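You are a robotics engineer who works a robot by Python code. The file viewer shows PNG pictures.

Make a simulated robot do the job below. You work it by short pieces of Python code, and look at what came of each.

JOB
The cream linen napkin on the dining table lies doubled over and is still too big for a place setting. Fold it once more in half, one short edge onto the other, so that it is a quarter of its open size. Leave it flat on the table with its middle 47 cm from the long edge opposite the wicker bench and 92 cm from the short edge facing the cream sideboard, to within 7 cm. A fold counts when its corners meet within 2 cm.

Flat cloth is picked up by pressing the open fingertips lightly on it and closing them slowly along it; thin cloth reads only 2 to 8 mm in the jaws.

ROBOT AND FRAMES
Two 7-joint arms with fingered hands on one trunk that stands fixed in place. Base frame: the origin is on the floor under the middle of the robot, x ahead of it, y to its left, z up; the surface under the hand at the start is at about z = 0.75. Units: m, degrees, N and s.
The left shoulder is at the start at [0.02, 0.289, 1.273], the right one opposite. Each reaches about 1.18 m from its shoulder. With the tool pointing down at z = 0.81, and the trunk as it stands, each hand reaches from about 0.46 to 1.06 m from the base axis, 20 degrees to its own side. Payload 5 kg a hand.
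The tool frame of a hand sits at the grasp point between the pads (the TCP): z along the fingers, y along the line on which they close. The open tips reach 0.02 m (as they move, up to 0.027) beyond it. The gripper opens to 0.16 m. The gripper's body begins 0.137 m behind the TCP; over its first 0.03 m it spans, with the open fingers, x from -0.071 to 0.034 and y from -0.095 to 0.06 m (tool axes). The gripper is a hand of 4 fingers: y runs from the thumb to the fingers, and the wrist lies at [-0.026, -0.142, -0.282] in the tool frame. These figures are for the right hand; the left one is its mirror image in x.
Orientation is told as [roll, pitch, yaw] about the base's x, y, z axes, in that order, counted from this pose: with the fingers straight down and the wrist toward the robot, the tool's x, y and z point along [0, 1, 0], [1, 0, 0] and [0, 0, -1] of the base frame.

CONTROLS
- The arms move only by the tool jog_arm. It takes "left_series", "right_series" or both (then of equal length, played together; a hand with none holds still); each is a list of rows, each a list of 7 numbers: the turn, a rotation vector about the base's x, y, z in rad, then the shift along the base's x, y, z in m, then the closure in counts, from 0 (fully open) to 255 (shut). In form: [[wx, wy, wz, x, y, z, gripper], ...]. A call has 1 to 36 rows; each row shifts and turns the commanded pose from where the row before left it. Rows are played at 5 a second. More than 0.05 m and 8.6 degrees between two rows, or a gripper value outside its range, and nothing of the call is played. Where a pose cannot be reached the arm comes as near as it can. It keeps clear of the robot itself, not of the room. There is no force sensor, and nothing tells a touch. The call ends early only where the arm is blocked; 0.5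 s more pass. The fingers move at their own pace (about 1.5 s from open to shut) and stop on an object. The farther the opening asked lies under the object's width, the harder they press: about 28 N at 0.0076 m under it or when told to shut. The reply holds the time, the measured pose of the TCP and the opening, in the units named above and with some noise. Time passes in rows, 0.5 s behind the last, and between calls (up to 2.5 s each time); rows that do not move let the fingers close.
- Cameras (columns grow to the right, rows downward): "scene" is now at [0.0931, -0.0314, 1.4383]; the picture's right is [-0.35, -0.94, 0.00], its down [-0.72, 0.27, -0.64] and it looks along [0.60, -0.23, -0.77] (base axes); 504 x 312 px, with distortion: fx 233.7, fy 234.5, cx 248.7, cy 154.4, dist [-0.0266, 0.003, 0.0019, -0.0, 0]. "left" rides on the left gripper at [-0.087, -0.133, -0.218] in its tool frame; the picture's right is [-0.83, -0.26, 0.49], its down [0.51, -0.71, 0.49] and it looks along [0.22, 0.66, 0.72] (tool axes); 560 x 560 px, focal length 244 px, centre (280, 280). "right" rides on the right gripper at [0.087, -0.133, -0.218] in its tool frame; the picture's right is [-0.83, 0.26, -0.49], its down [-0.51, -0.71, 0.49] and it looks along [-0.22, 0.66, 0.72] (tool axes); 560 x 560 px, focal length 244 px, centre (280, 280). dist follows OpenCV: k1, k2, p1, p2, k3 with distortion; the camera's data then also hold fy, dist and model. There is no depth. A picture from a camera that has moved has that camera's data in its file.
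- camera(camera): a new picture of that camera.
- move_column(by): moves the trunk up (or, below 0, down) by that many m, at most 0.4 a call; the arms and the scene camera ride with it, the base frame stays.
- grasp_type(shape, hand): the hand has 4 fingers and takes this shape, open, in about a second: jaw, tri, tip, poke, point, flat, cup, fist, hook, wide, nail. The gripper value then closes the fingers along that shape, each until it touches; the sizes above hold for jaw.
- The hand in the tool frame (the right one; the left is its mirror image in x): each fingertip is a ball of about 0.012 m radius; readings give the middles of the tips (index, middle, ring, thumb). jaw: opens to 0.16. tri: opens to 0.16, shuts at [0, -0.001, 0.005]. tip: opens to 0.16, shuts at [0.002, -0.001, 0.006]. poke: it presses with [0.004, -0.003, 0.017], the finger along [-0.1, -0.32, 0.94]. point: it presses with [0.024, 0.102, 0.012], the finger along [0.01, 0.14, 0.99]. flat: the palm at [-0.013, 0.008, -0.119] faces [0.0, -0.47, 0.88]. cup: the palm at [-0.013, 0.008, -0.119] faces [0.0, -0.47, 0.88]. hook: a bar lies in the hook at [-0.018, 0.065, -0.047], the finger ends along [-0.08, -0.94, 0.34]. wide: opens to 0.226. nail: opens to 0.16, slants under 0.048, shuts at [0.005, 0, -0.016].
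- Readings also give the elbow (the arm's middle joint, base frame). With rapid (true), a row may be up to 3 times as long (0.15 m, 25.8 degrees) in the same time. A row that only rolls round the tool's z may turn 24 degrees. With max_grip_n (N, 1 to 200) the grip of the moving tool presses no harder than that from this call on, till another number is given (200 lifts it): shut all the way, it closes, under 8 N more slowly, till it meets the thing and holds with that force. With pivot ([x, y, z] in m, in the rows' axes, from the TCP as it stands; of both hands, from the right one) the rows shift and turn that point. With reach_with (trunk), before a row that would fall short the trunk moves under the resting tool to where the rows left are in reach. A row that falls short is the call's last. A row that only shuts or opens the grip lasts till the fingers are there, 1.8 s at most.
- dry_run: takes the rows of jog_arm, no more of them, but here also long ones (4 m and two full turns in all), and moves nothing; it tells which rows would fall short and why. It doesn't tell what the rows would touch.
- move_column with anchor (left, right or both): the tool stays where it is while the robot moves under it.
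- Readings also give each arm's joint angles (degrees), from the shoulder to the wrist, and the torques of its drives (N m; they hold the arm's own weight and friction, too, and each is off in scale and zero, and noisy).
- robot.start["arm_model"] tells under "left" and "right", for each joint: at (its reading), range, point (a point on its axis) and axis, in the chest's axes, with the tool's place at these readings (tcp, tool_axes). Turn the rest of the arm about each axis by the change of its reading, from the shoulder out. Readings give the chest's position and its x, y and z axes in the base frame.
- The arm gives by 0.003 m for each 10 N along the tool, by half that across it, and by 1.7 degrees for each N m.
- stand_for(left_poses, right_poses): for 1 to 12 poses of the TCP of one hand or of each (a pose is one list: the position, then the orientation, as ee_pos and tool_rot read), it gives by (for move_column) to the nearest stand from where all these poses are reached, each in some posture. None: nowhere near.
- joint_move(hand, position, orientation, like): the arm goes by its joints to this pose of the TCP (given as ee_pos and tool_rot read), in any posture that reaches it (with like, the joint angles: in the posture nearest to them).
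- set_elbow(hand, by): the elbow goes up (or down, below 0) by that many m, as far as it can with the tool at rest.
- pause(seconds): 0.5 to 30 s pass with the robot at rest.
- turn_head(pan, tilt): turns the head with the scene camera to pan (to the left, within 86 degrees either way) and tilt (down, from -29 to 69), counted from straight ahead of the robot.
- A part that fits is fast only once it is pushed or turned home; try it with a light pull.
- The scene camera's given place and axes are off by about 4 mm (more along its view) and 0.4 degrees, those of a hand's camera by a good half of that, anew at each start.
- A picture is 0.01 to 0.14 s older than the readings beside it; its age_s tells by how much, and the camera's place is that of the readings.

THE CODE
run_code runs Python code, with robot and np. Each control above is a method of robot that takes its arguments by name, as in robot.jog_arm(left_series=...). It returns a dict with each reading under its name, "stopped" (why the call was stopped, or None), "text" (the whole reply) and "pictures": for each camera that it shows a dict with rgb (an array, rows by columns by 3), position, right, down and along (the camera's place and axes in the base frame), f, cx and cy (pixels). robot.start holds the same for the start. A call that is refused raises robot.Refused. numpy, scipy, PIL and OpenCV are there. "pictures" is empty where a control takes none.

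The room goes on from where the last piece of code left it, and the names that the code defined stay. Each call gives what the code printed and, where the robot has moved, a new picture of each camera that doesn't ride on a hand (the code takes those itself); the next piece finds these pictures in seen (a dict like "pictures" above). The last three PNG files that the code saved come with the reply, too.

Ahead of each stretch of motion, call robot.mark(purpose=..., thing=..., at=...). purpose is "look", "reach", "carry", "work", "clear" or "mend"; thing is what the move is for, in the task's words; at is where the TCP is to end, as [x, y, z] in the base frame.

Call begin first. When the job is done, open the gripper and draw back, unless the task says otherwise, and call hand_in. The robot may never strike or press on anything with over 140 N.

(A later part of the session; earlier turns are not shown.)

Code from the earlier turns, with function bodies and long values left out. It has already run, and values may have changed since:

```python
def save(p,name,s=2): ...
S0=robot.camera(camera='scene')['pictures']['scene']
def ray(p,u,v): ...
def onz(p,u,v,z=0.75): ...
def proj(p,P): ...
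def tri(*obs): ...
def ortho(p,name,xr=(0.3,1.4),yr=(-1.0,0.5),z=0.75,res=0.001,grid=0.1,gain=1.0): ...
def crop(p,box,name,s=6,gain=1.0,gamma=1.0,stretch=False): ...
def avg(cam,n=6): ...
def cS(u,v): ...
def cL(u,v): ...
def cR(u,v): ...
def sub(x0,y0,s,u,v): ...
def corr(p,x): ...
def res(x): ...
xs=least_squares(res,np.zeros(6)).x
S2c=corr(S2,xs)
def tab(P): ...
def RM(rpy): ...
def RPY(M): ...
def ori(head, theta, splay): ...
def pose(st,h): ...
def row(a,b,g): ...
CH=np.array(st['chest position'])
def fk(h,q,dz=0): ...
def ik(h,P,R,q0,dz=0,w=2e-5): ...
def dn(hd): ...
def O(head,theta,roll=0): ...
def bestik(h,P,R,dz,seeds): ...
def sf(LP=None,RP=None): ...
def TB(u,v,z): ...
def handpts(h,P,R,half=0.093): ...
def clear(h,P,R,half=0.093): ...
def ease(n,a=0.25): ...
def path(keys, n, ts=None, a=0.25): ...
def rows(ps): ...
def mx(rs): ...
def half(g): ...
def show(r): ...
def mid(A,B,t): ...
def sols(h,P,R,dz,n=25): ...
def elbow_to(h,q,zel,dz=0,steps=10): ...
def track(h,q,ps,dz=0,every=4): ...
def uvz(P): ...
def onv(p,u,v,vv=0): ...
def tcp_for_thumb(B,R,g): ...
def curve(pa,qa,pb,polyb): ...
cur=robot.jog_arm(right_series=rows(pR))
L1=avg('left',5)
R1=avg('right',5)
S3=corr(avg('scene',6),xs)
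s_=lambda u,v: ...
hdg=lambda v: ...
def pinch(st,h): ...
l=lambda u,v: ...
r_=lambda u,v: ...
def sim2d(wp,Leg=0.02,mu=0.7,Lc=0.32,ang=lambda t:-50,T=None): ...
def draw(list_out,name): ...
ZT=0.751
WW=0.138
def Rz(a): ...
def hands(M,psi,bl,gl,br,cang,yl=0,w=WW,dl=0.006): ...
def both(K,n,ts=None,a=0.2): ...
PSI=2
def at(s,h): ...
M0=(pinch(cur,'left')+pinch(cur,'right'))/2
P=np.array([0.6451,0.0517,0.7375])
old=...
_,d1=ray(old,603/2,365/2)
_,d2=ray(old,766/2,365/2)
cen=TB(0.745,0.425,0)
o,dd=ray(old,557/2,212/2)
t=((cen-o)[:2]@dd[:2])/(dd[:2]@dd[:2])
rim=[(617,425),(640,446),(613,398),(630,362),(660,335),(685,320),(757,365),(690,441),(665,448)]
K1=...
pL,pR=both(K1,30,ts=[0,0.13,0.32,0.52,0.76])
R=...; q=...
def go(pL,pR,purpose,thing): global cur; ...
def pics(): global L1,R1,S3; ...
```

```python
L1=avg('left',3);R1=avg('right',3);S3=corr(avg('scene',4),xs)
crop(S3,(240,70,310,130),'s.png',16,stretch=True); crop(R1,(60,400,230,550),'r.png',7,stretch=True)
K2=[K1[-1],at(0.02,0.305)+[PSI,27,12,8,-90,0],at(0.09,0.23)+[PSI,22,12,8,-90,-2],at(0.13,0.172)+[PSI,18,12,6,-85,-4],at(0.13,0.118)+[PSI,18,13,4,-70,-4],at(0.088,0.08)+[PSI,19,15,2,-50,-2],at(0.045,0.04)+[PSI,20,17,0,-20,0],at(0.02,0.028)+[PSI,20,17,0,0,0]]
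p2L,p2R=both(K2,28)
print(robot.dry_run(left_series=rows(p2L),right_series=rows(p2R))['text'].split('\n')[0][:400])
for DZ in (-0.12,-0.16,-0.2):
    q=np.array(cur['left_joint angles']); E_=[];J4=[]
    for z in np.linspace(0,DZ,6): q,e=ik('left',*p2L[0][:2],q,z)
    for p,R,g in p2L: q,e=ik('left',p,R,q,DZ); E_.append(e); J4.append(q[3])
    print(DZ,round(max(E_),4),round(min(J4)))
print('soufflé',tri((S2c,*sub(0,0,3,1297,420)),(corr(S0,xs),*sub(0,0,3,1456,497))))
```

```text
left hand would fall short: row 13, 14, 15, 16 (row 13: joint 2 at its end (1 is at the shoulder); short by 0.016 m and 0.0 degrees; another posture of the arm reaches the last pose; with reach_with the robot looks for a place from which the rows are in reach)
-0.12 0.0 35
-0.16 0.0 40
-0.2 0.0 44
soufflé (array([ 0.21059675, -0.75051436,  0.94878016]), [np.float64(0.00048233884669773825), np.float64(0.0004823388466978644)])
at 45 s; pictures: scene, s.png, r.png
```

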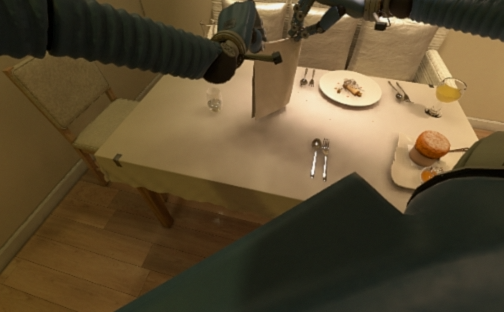

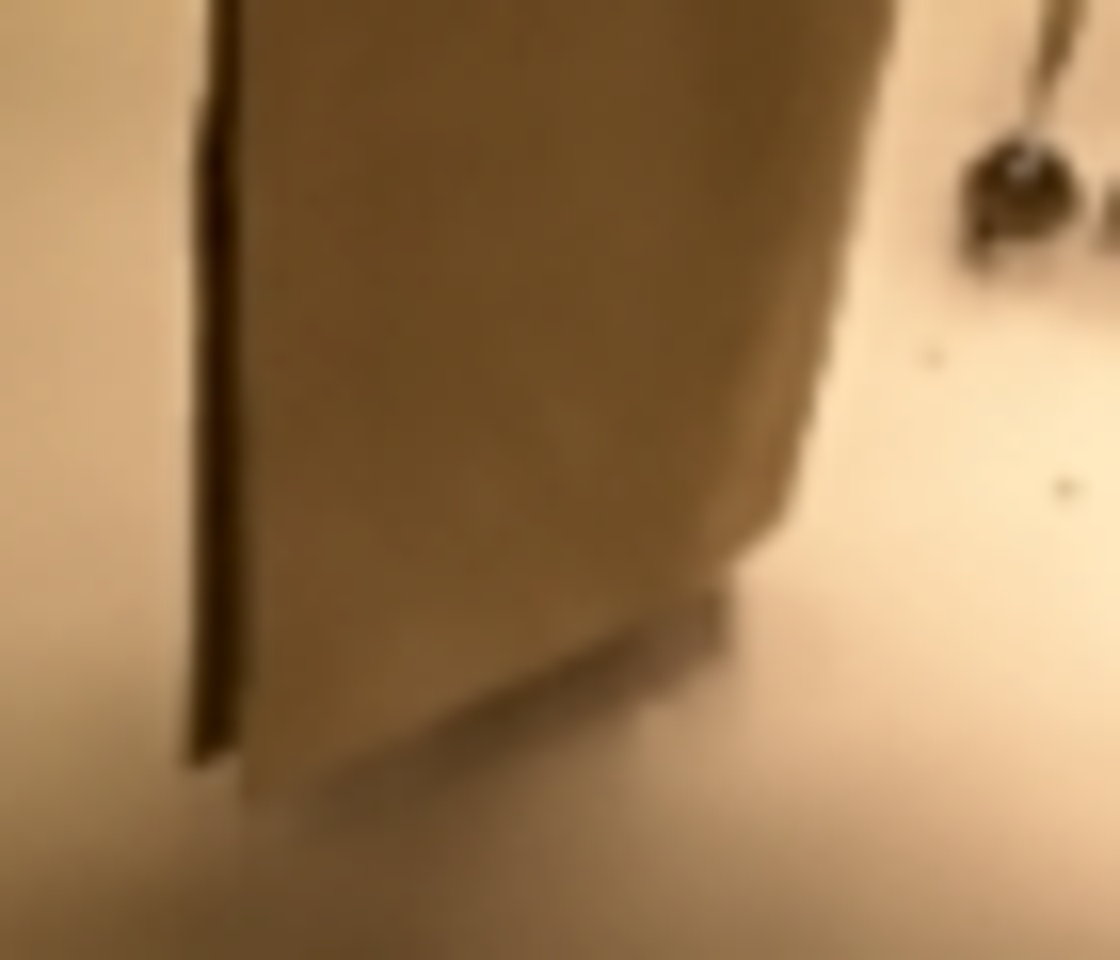

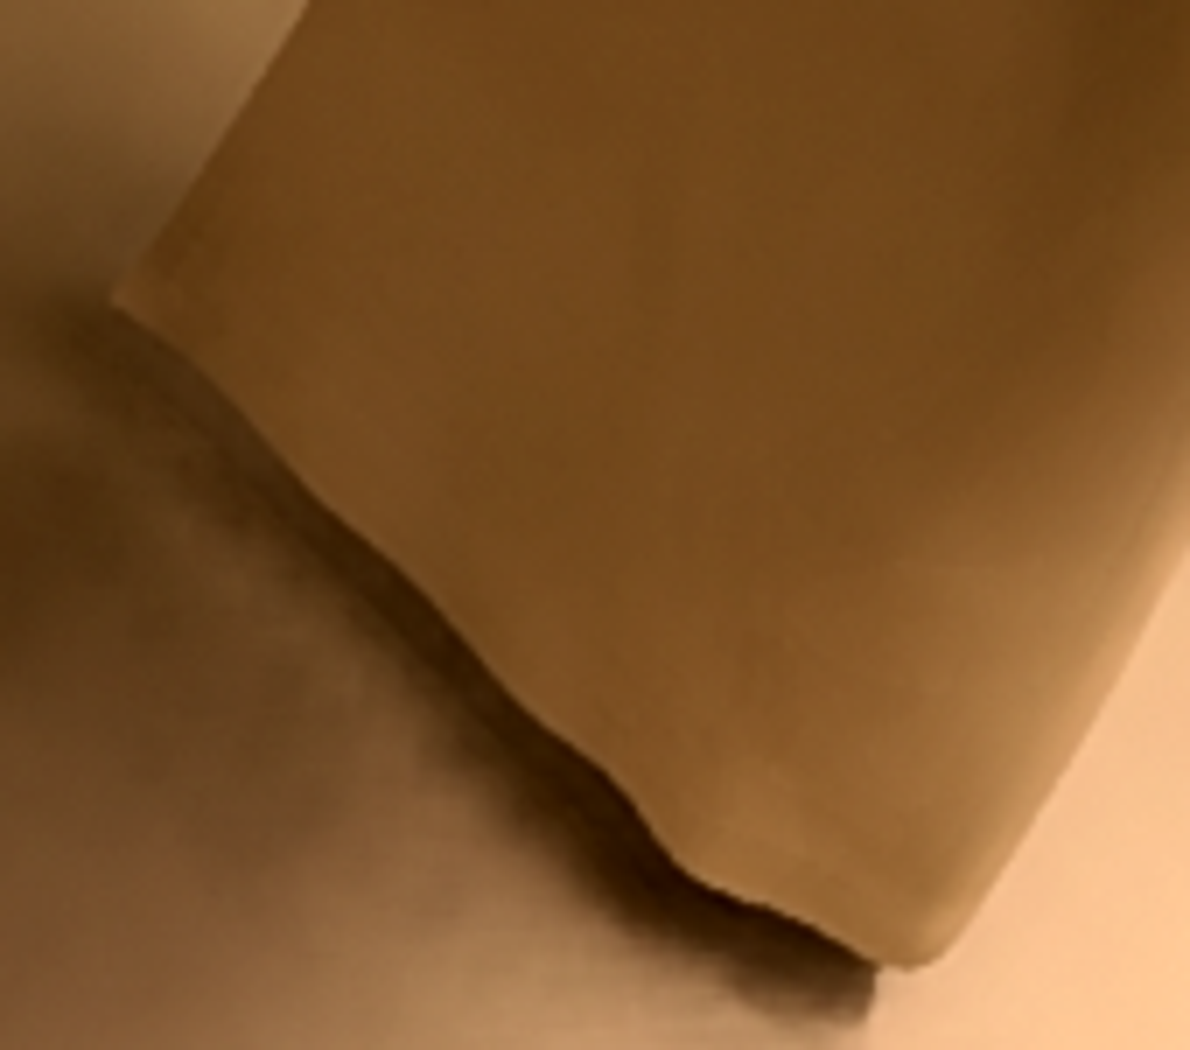

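```python
s_=lambda u,v: sub(240,70,16,u,v); r_=lambda u,v: sub(60,400,7,u,v)
print(tri((S3,*s_(243,802)),(R1,*r_(112,300))),tri((S3,*s_(778,525)),(R1,*r_(925,968))),onz(S2c,*sub(0,0,3,1272,480),0.77))
robot.mark(purpose='carry',thing='napkin (trunk lowered so that the left hand reaches the spot)',at=[float(x) for x in pR[-1][0]])
cur=robot.move_column(by=-0.14,anchor='both'); show(cur); print(cur['chest position'],round(np.linalg.norm(pinch(cur,'left')-pinch(cur,'right')),4))
print(robot.dry_run(left_series=rows(p2L),right_series=rows(p2R))['text'].split('\n')[0][:400])
pics()
```

```text
(array([ 0.70118997, -0.44813566,  0.78987139]), [np.float64(0.0002745378276353711), np.float64(0.0002745378276356383)]) (array([ 0.74253109, -0.65451585,  0.77094913]), [np.float64(0.0021154882217160552), np.float64(0.0021154882217163627)]) [ 0.21119379 -0.8817785   0.77      ]
t 47.5 stopped None
left [ 0.7114 -0.4647  1.1026] [-26.5, -41.9, -20.6] open 0.0 elbow [0.3916, 0.1461, 1.3388] q [121.2, -14.6, 62.1, 79.0, 18.9, 37.7, -39.1]
   tips uvz [[0.586, 0.3355, 1.1075], [0.5572, 0.3264, 1.095], [0.5276, 0.3204, 1.0886], [0.5803, 0.3176, 1.0924]]
right [ 0.7182 -0.6189  1.1006] [4.7, -37.8, 26.0] open 0.0 elbow [0.0675, -0.7325, 1.1857] q [164.4, 83.6, 22.5, 85.7, -29.7, -38.3, -53.5]
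   tips uvz [[0.6641, 0.429, 1.0998], [0.6759, 0.4563, 1.098], [0.6875, 0.4834, 1.0993], [0.6857, 0.4348, 1.0884]]
[0.0076, -0.007, 1.134] 0.1397
every row is in reach
at 48 s; pictures: scene, l.png, r.png, s.png
```

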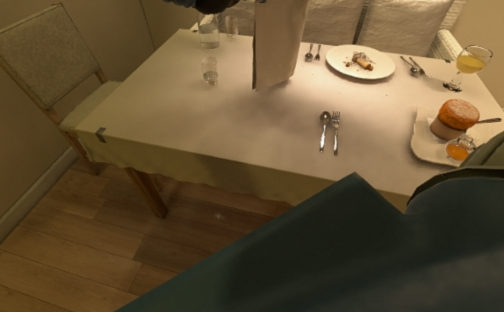

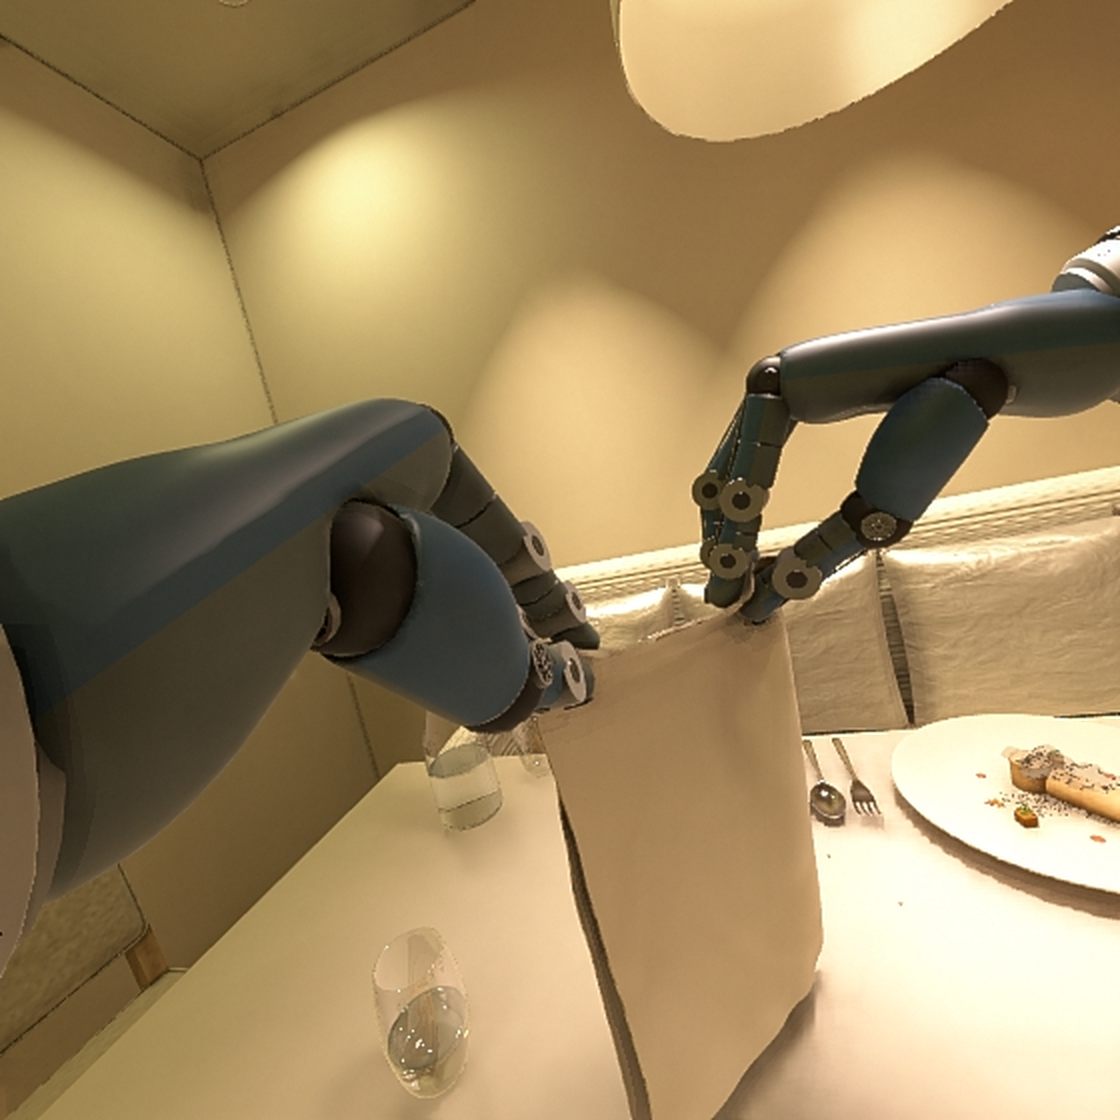

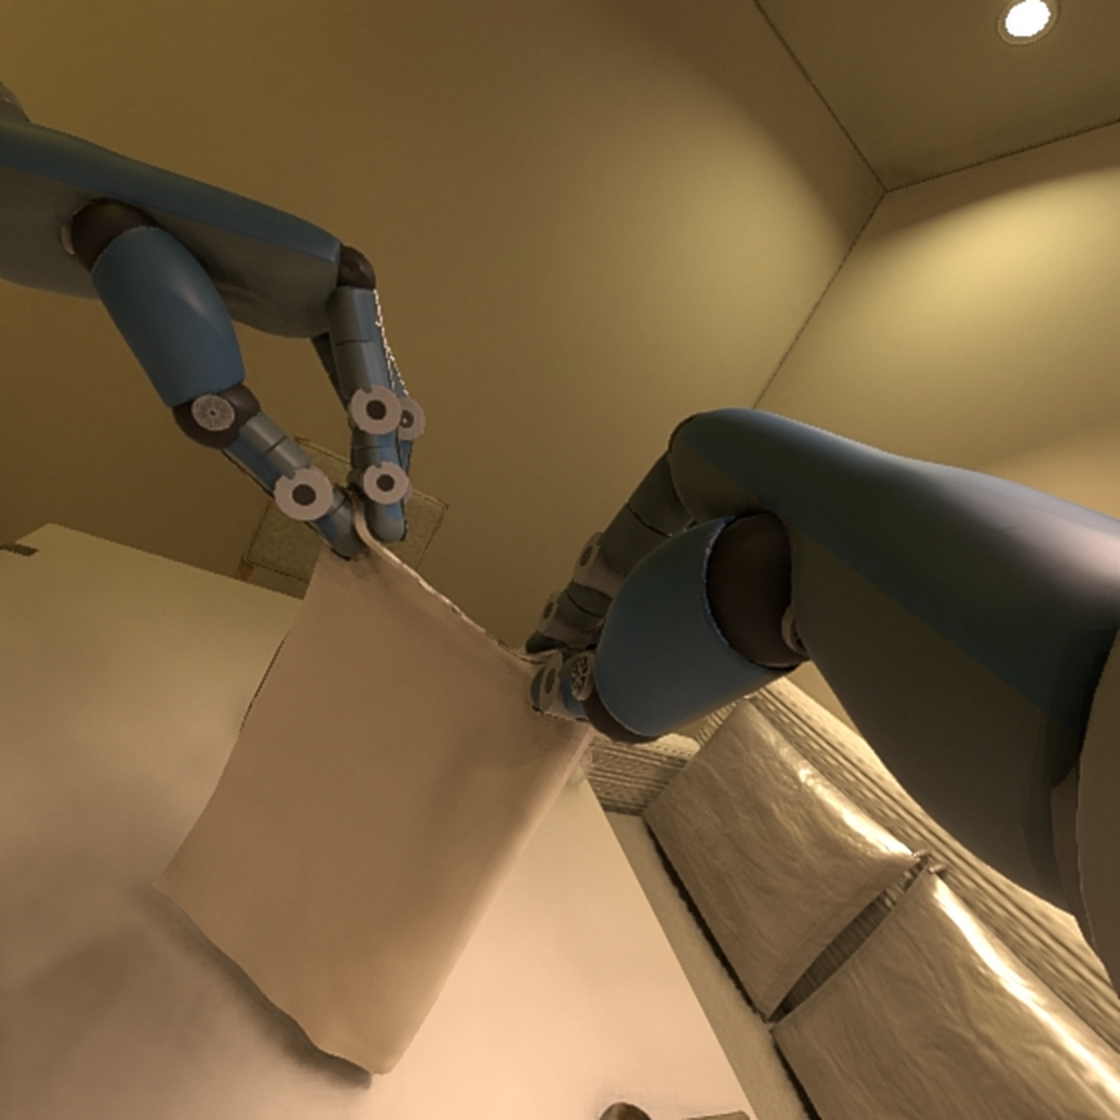

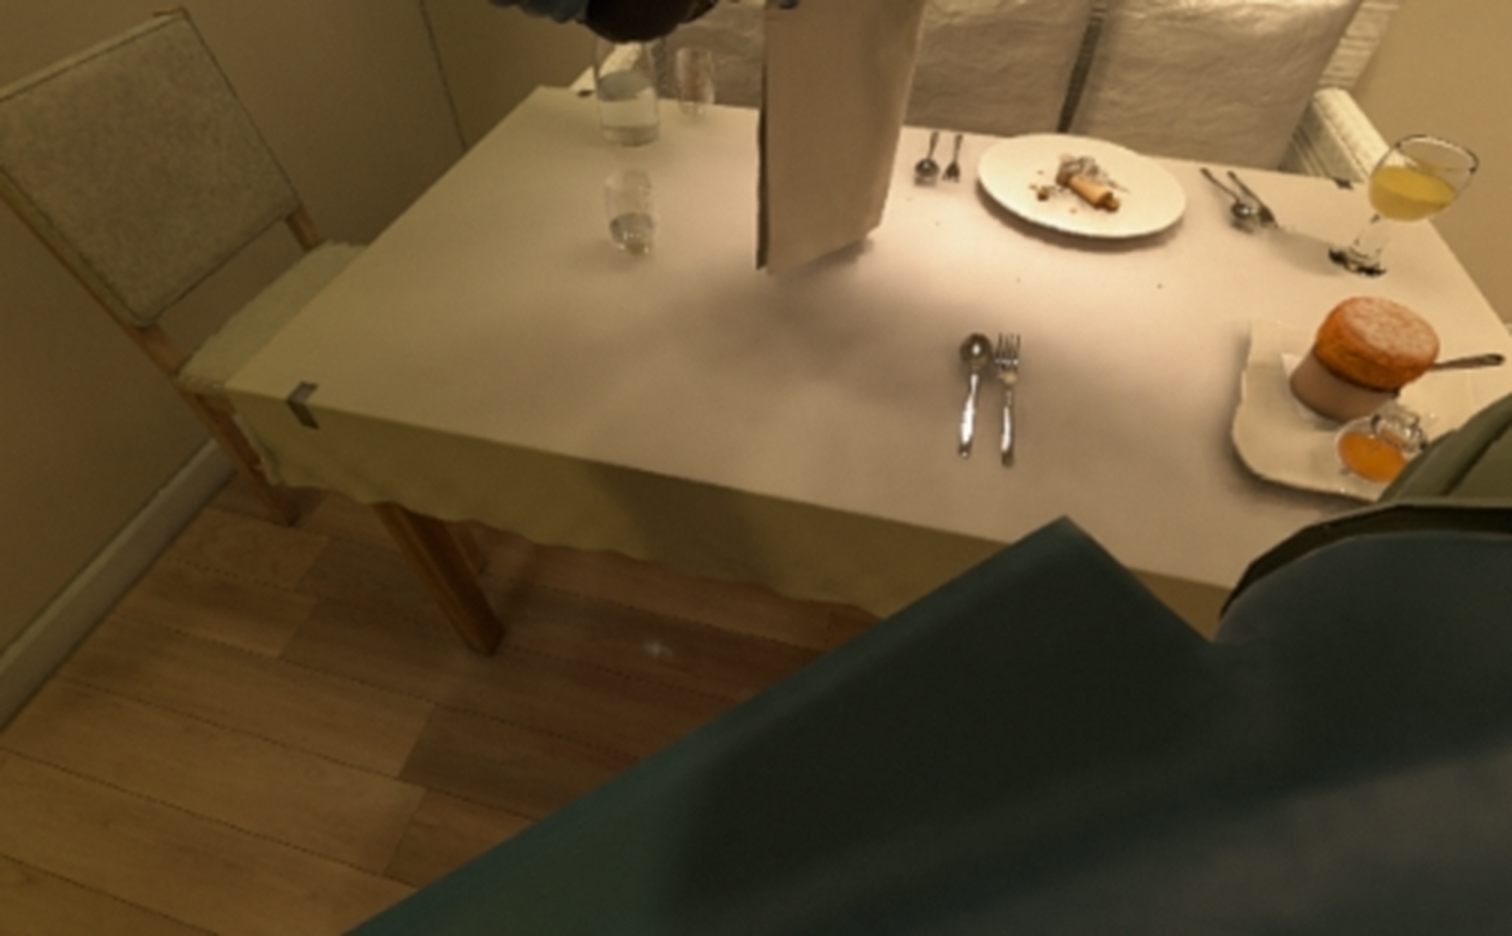

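```python
K2=[at(-0.005,0.347)+[PSI,28,12,8,-90,0,WW,0.006],at(-0.02,0.328)+[PSI,28,12,10,-90,0,WW,0.001],at(0.02,0.308)+[PSI,27,12,10,-90,0,WW,0.0],at(0.062,0.268)+[PSI,24,12,9,-90,-1,WW,0.0],at(0.10,0.226)+[PSI,21,12,8,-90,-2,WW,0.002],at(0.125,0.19)+[PSI,19,12,7,-88,-3,WW,0.003]]
p2L,p2R=both(K2,18,ts=[0,0.17,0.42,0.63,0.83,1],a=0.15)
go(p2L,p2R,'work','napkin: lay its first half on the table'); pics()
```

```text
every row is in reach
t 53.3 stopped None
left [ 0.842  -0.4597  0.9461] [-20.8, -50.3, -27.1] open 0.0 elbow [0.4373, 0.1252, 1.149] q [94.6, -17.9, 58.7, 52.2, -20.4, 29.5, -27.4]
   tips uvz [[0.4907, 0.4227, 0.9511], [0.4603, 0.4161, 0.9412], [0.4299, 0.4119, 0.9378], [0.4824, 0.4069, 0.9349]]
right [ 0.8417 -0.6107  0.9465] [4.2, -38.6, 25.9] open 0.0 elbow [0.1992, -0.6967, 1.1807] q [111.6, 69.1, 50.8, 67.7, 10.4, -33.9, -91.9]
   tips uvz [[0.5704, 0.5101, 0.9458], [0.5824, 0.5373, 0.9442], [0.5942, 0.5643, 0.9456], [0.5919, 0.5158, 0.9342]]
err [-0.0003  0.0001  0.0005] [-0.0039  0.0018 -0.0004] pinch dist 0.1363 chest [0.0081, -0.0062, 1.1317]
at 54 s; pictures: scene, l.png, r.png, s.png
```

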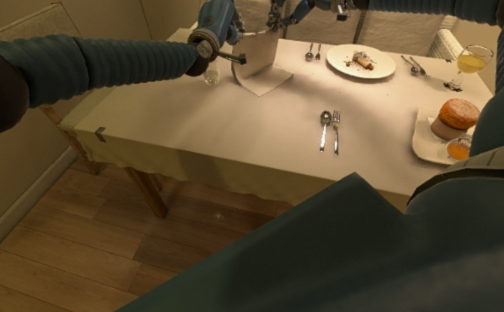

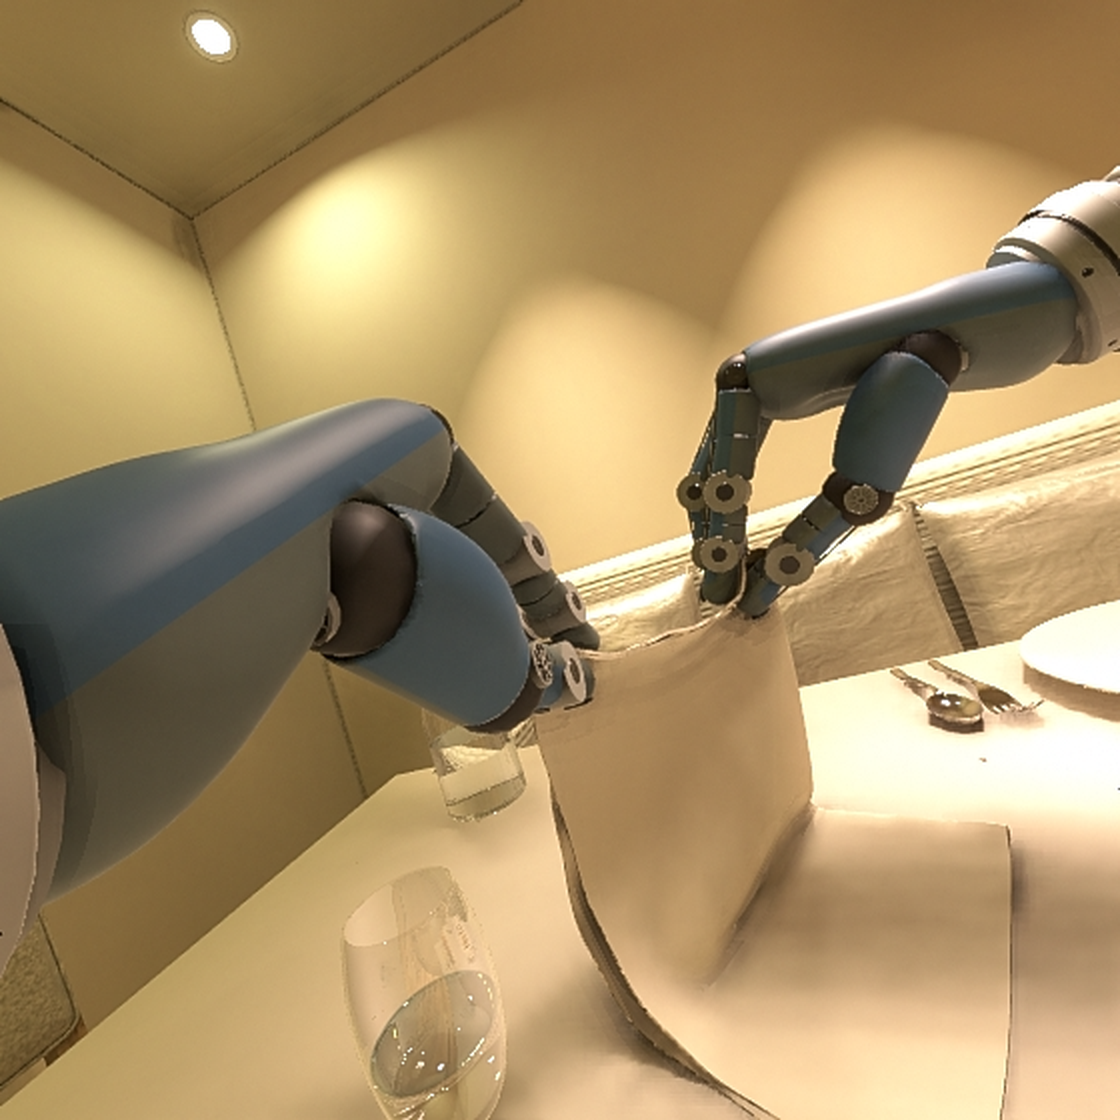

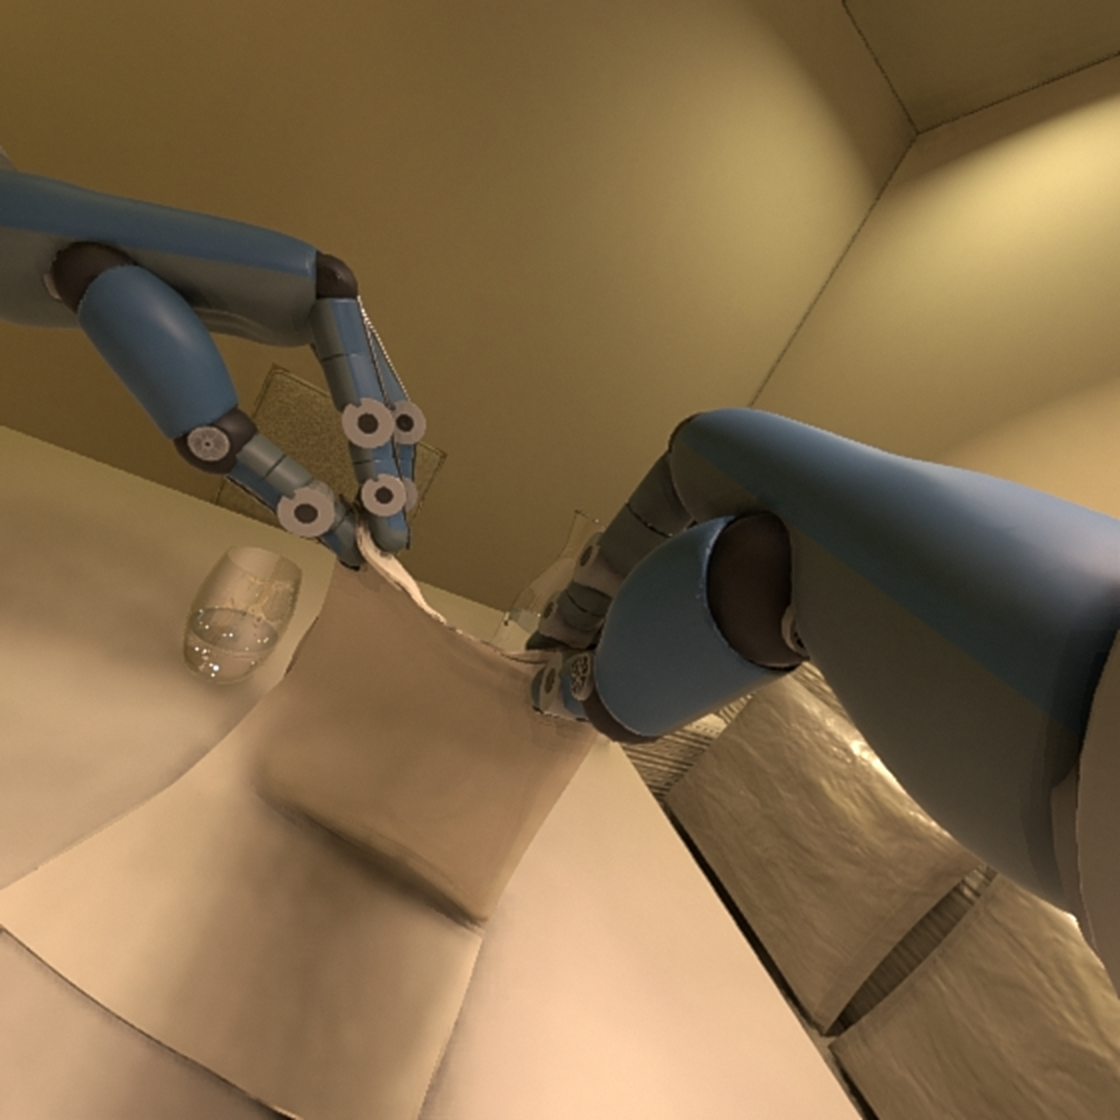

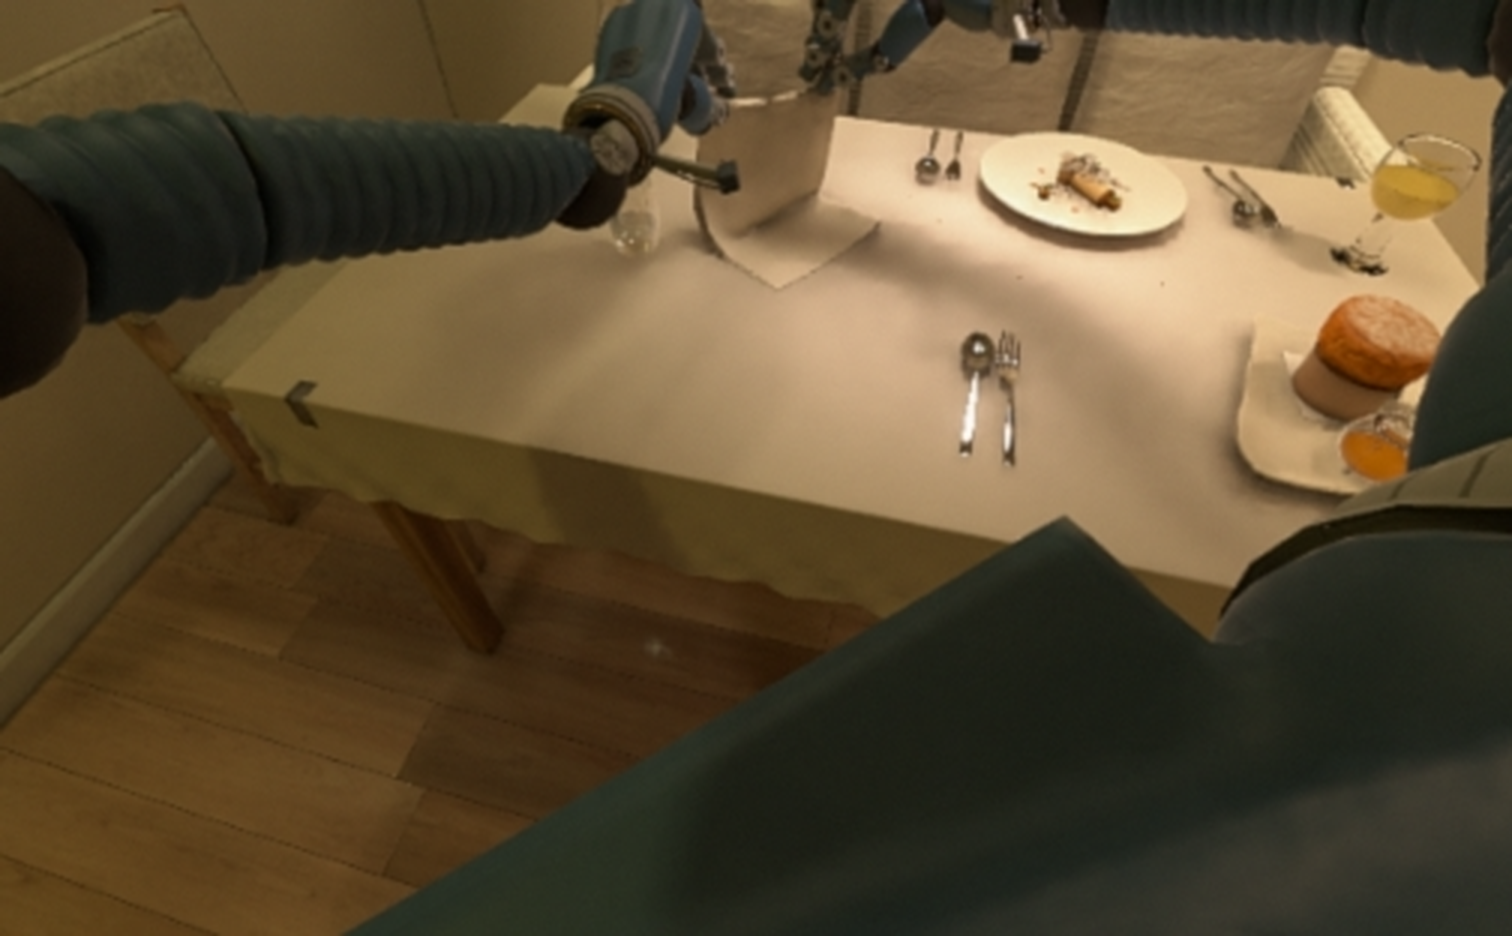

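```python
L1=avg('left',3);R1=avg('right',3);S3=corr(avg('scene',5),xs)
crop(S3,(225,50,305,105),'s.png',15,stretch=True)
h2=lambda u,v: sub(0,0,2,u,v); h3=lambda u,v: sub(0,0,3,u,v)
print('right corner',tri((L1,*h2(1009,826)),(S3,*h3(879,223))))
print('kink',tri((L1,*h2(812,808)),(R1,*h2(485,925))))
print('left corner',onz(S3,*h3(778,289),0.754))
print('edge R',[np.round(onz(R1,*h2(*q),0.755),3) for q in [(0,927),(100,1005),(200,1068)]],'left side R',[np.round(onz(R1,*h2(*q),0.755),3) for q in [(0,890),(100,830)]])
print('edge L',[np.round(onz(L1,*h2(*q),0.755),3) for q in [(1003,1118),(1010,1000)]],'left side L',[np.round(onz(L1,*h2(*q),0.755),3) for q in [(775,1118),(710,1080)]])
print('right side',np.round(onz(R1,*h2(420,1118),0.762),3),np.round(onz(R1,*h2(460,1010),0.762),3))
print(pinch(cur,'left'),pinch(cur,'right'))
ortho(L1,'l.png',xr=(0.65,0.95),yr=(-0.72,-0.38),z=0.755,res=0.0004,grid=0.05);_=ortho(R1,'r.png',xr=(0.65,0.95),yr=(-0.72,-0.38),z=0.755,res=0.0004,grid=0.05)
```

```text
right corner (array([ 0.75278381, -0.66669209,  0.76673016]), [np.float64(0.0032726896384606546), np.float64(0.0032726896384604573)])
kink (array([ 0.87378478, -0.64867077,  0.75875772]), [np.float64(0.0018042796847449964), np.float64(0.001804279684745007)])
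left corner [ 0.7075548 -0.4684777  0.754    ]
edge R [array([ 0.71 , -0.485,  0.755]), array([ 0.721, -0.539,  0.755]), array([ 0.733, -0.586,  0.755])] left side R [array([ 0.716, -0.468,  0.755]), array([ 0.756, -0.459,  0.755])]
edge L [array([ 0.715, -0.514,  0.755]), array([ 0.727, -0.565,  0.755])] left side L [array([ 0.772, -0.458,  0.755]), array([ 0.8  , -0.45 ,  0.755])]
right side [ 0.776 -0.671  0.762] [ 0.822 -0.662  0.762]
[ 0.83990606 -0.46861203  0.94297732] [ 0.84111239 -0.60483949  0.93914683]
at 54 s; pictures: s.png, l.png, r.png
```

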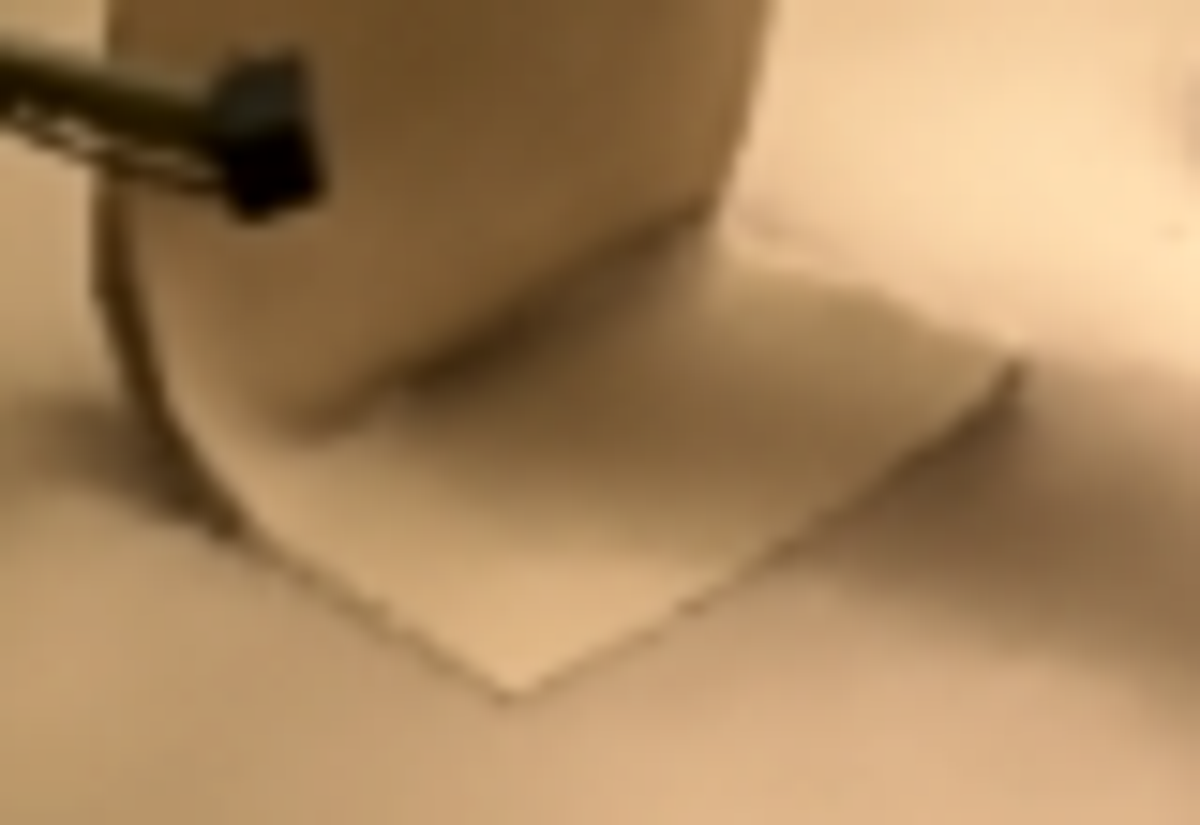

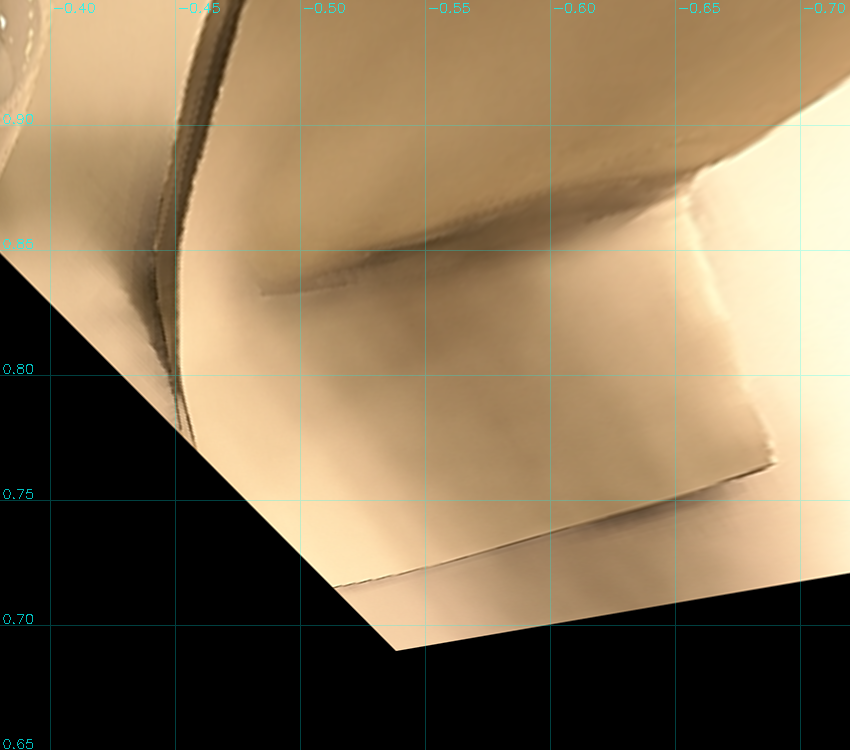

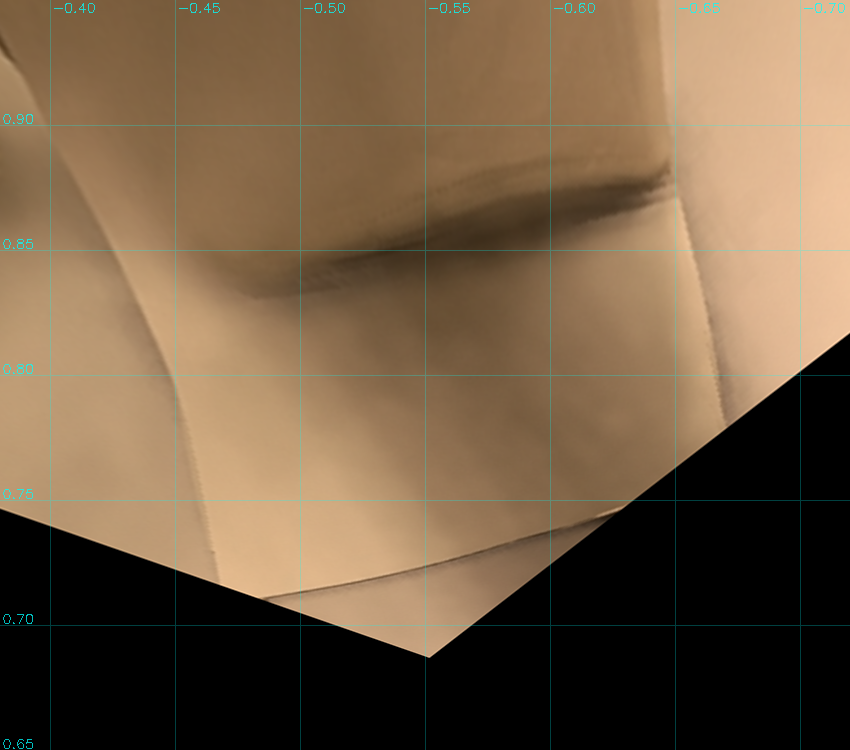

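```python
PSI=12.5; d,n=dn(PSI); A=np.array([0.707,-0.469,ZT]); QM=A-0.096*n
DZ=cur['chest position'][2]-CH[2]
for s,h in [(0.15,0.165),(0.15,0.12),(0.09,0.08),(0.02,0.028),(0.005,0.028)]:
    o=[]
    for yl in (-6,-10,-14,-18):
        Lh,_=hands(np.array(at(s,h)),PSI,19,15,0,-40,yl)
        q,e=ik('left',Lh[0],Lh[1],np.array(cur['left_joint angles']),DZ); o.append((yl,round(e,4),int(q[1]),int(q[3]),float(clear('left',Lh[0],Lh[1],0.013)[2])))
    print(s,h,np.round(Lh[0],3),o)
```

```text
0.15 0.165 [ 0.86  -0.455  0.921] [(-6, np.float64(0.0), -22, 43, 0.053), (-10, np.float64(0.0), -22, 41, 0.055), (-14, np.float64(0.0), -20, 39, 0.057), (-18, np.float64(0.0001), -19, 35, 0.054)]
0.15 0.12 [ 0.86  -0.455  0.876] [(-6, np.float64(0.0), -22, 39, 0.023), (-10, np.float64(0.0), -22, 37, 0.026), (-14, np.float64(0.0), -22, 34, 0.029), (-18, np.float64(0.0001), -22, 30, 0.031)]
0.09 0.08 [ 0.802 -0.468  0.836] [(-6, np.float64(0.0), -22, 49, 0.037), (-10, np.float64(0.0), -22, 48, 0.037), (-14, np.float64(0.0), -20, 47, 0.038), (-18, np.float64(0.0), -19, 44, 0.039)]
0.02 0.028 [ 0.733 -0.483  0.784] [(-6, np.float64(0.0), -22, 55, 0.083), (-10, np.float64(0.0), -22, 55, 0.081), (-14, np.float64(0.0), -21, 55, 0.079), (-18, np.float64(0.0), -20, 53, 0.072)]
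0.005 0.028 [ 0.719 -0.486  0.784] [(-6, np.float64(0.0), -22, 58, 0.097), (-10, np.float64(0.0), -22, 58, 0.095), (-14, np.float64(0.0), -21, 57, 0.094), (-18, np.float64(0.0), -20, 56, 0.087)]
at 54 s; pictures: none, as the robot has not moved
```

```python
Mc=(pinch(cur,'left')+pinch(cur,'right'))/2
K3=[list(Mc)+[2,19,12,7,-88,-3,WW,0.003],at(0.147,0.178)+[12,19,13,7,-85,-8,WW,0.003],at(0.157,0.155)+[14,19,14,6,-80,-10,WW,0.003],at(0.155,0.125)+[14,19,14,5,-70,-10,WW,0.003]]
p3L,p3R=both(K3,11,ts=[0,0.42,0.7,1],a=0.2)
print([float(clear('left',p,R,0.013)[2]) for p,R,g in p3L])
go(p3L,p3R,'work','napkin: roll the bend out to its middle'); pics()
```

```text
[0.079, 0.078, 0.076, 0.073, 0.068, 0.064, 0.057, 0.048, 0.04, 0.033, 0.028, 0.026]
right hand would fall short: row 8 (row 8: the arm is stretched; short by 0.009 m and 0.0 degrees; the last pose is in reach with the trunk moved by -0.05 m; with reach_with the robot looks for a place from which the rows are in reach)
at 54 s; pictures: scene, l.png, r.png, s.png
```

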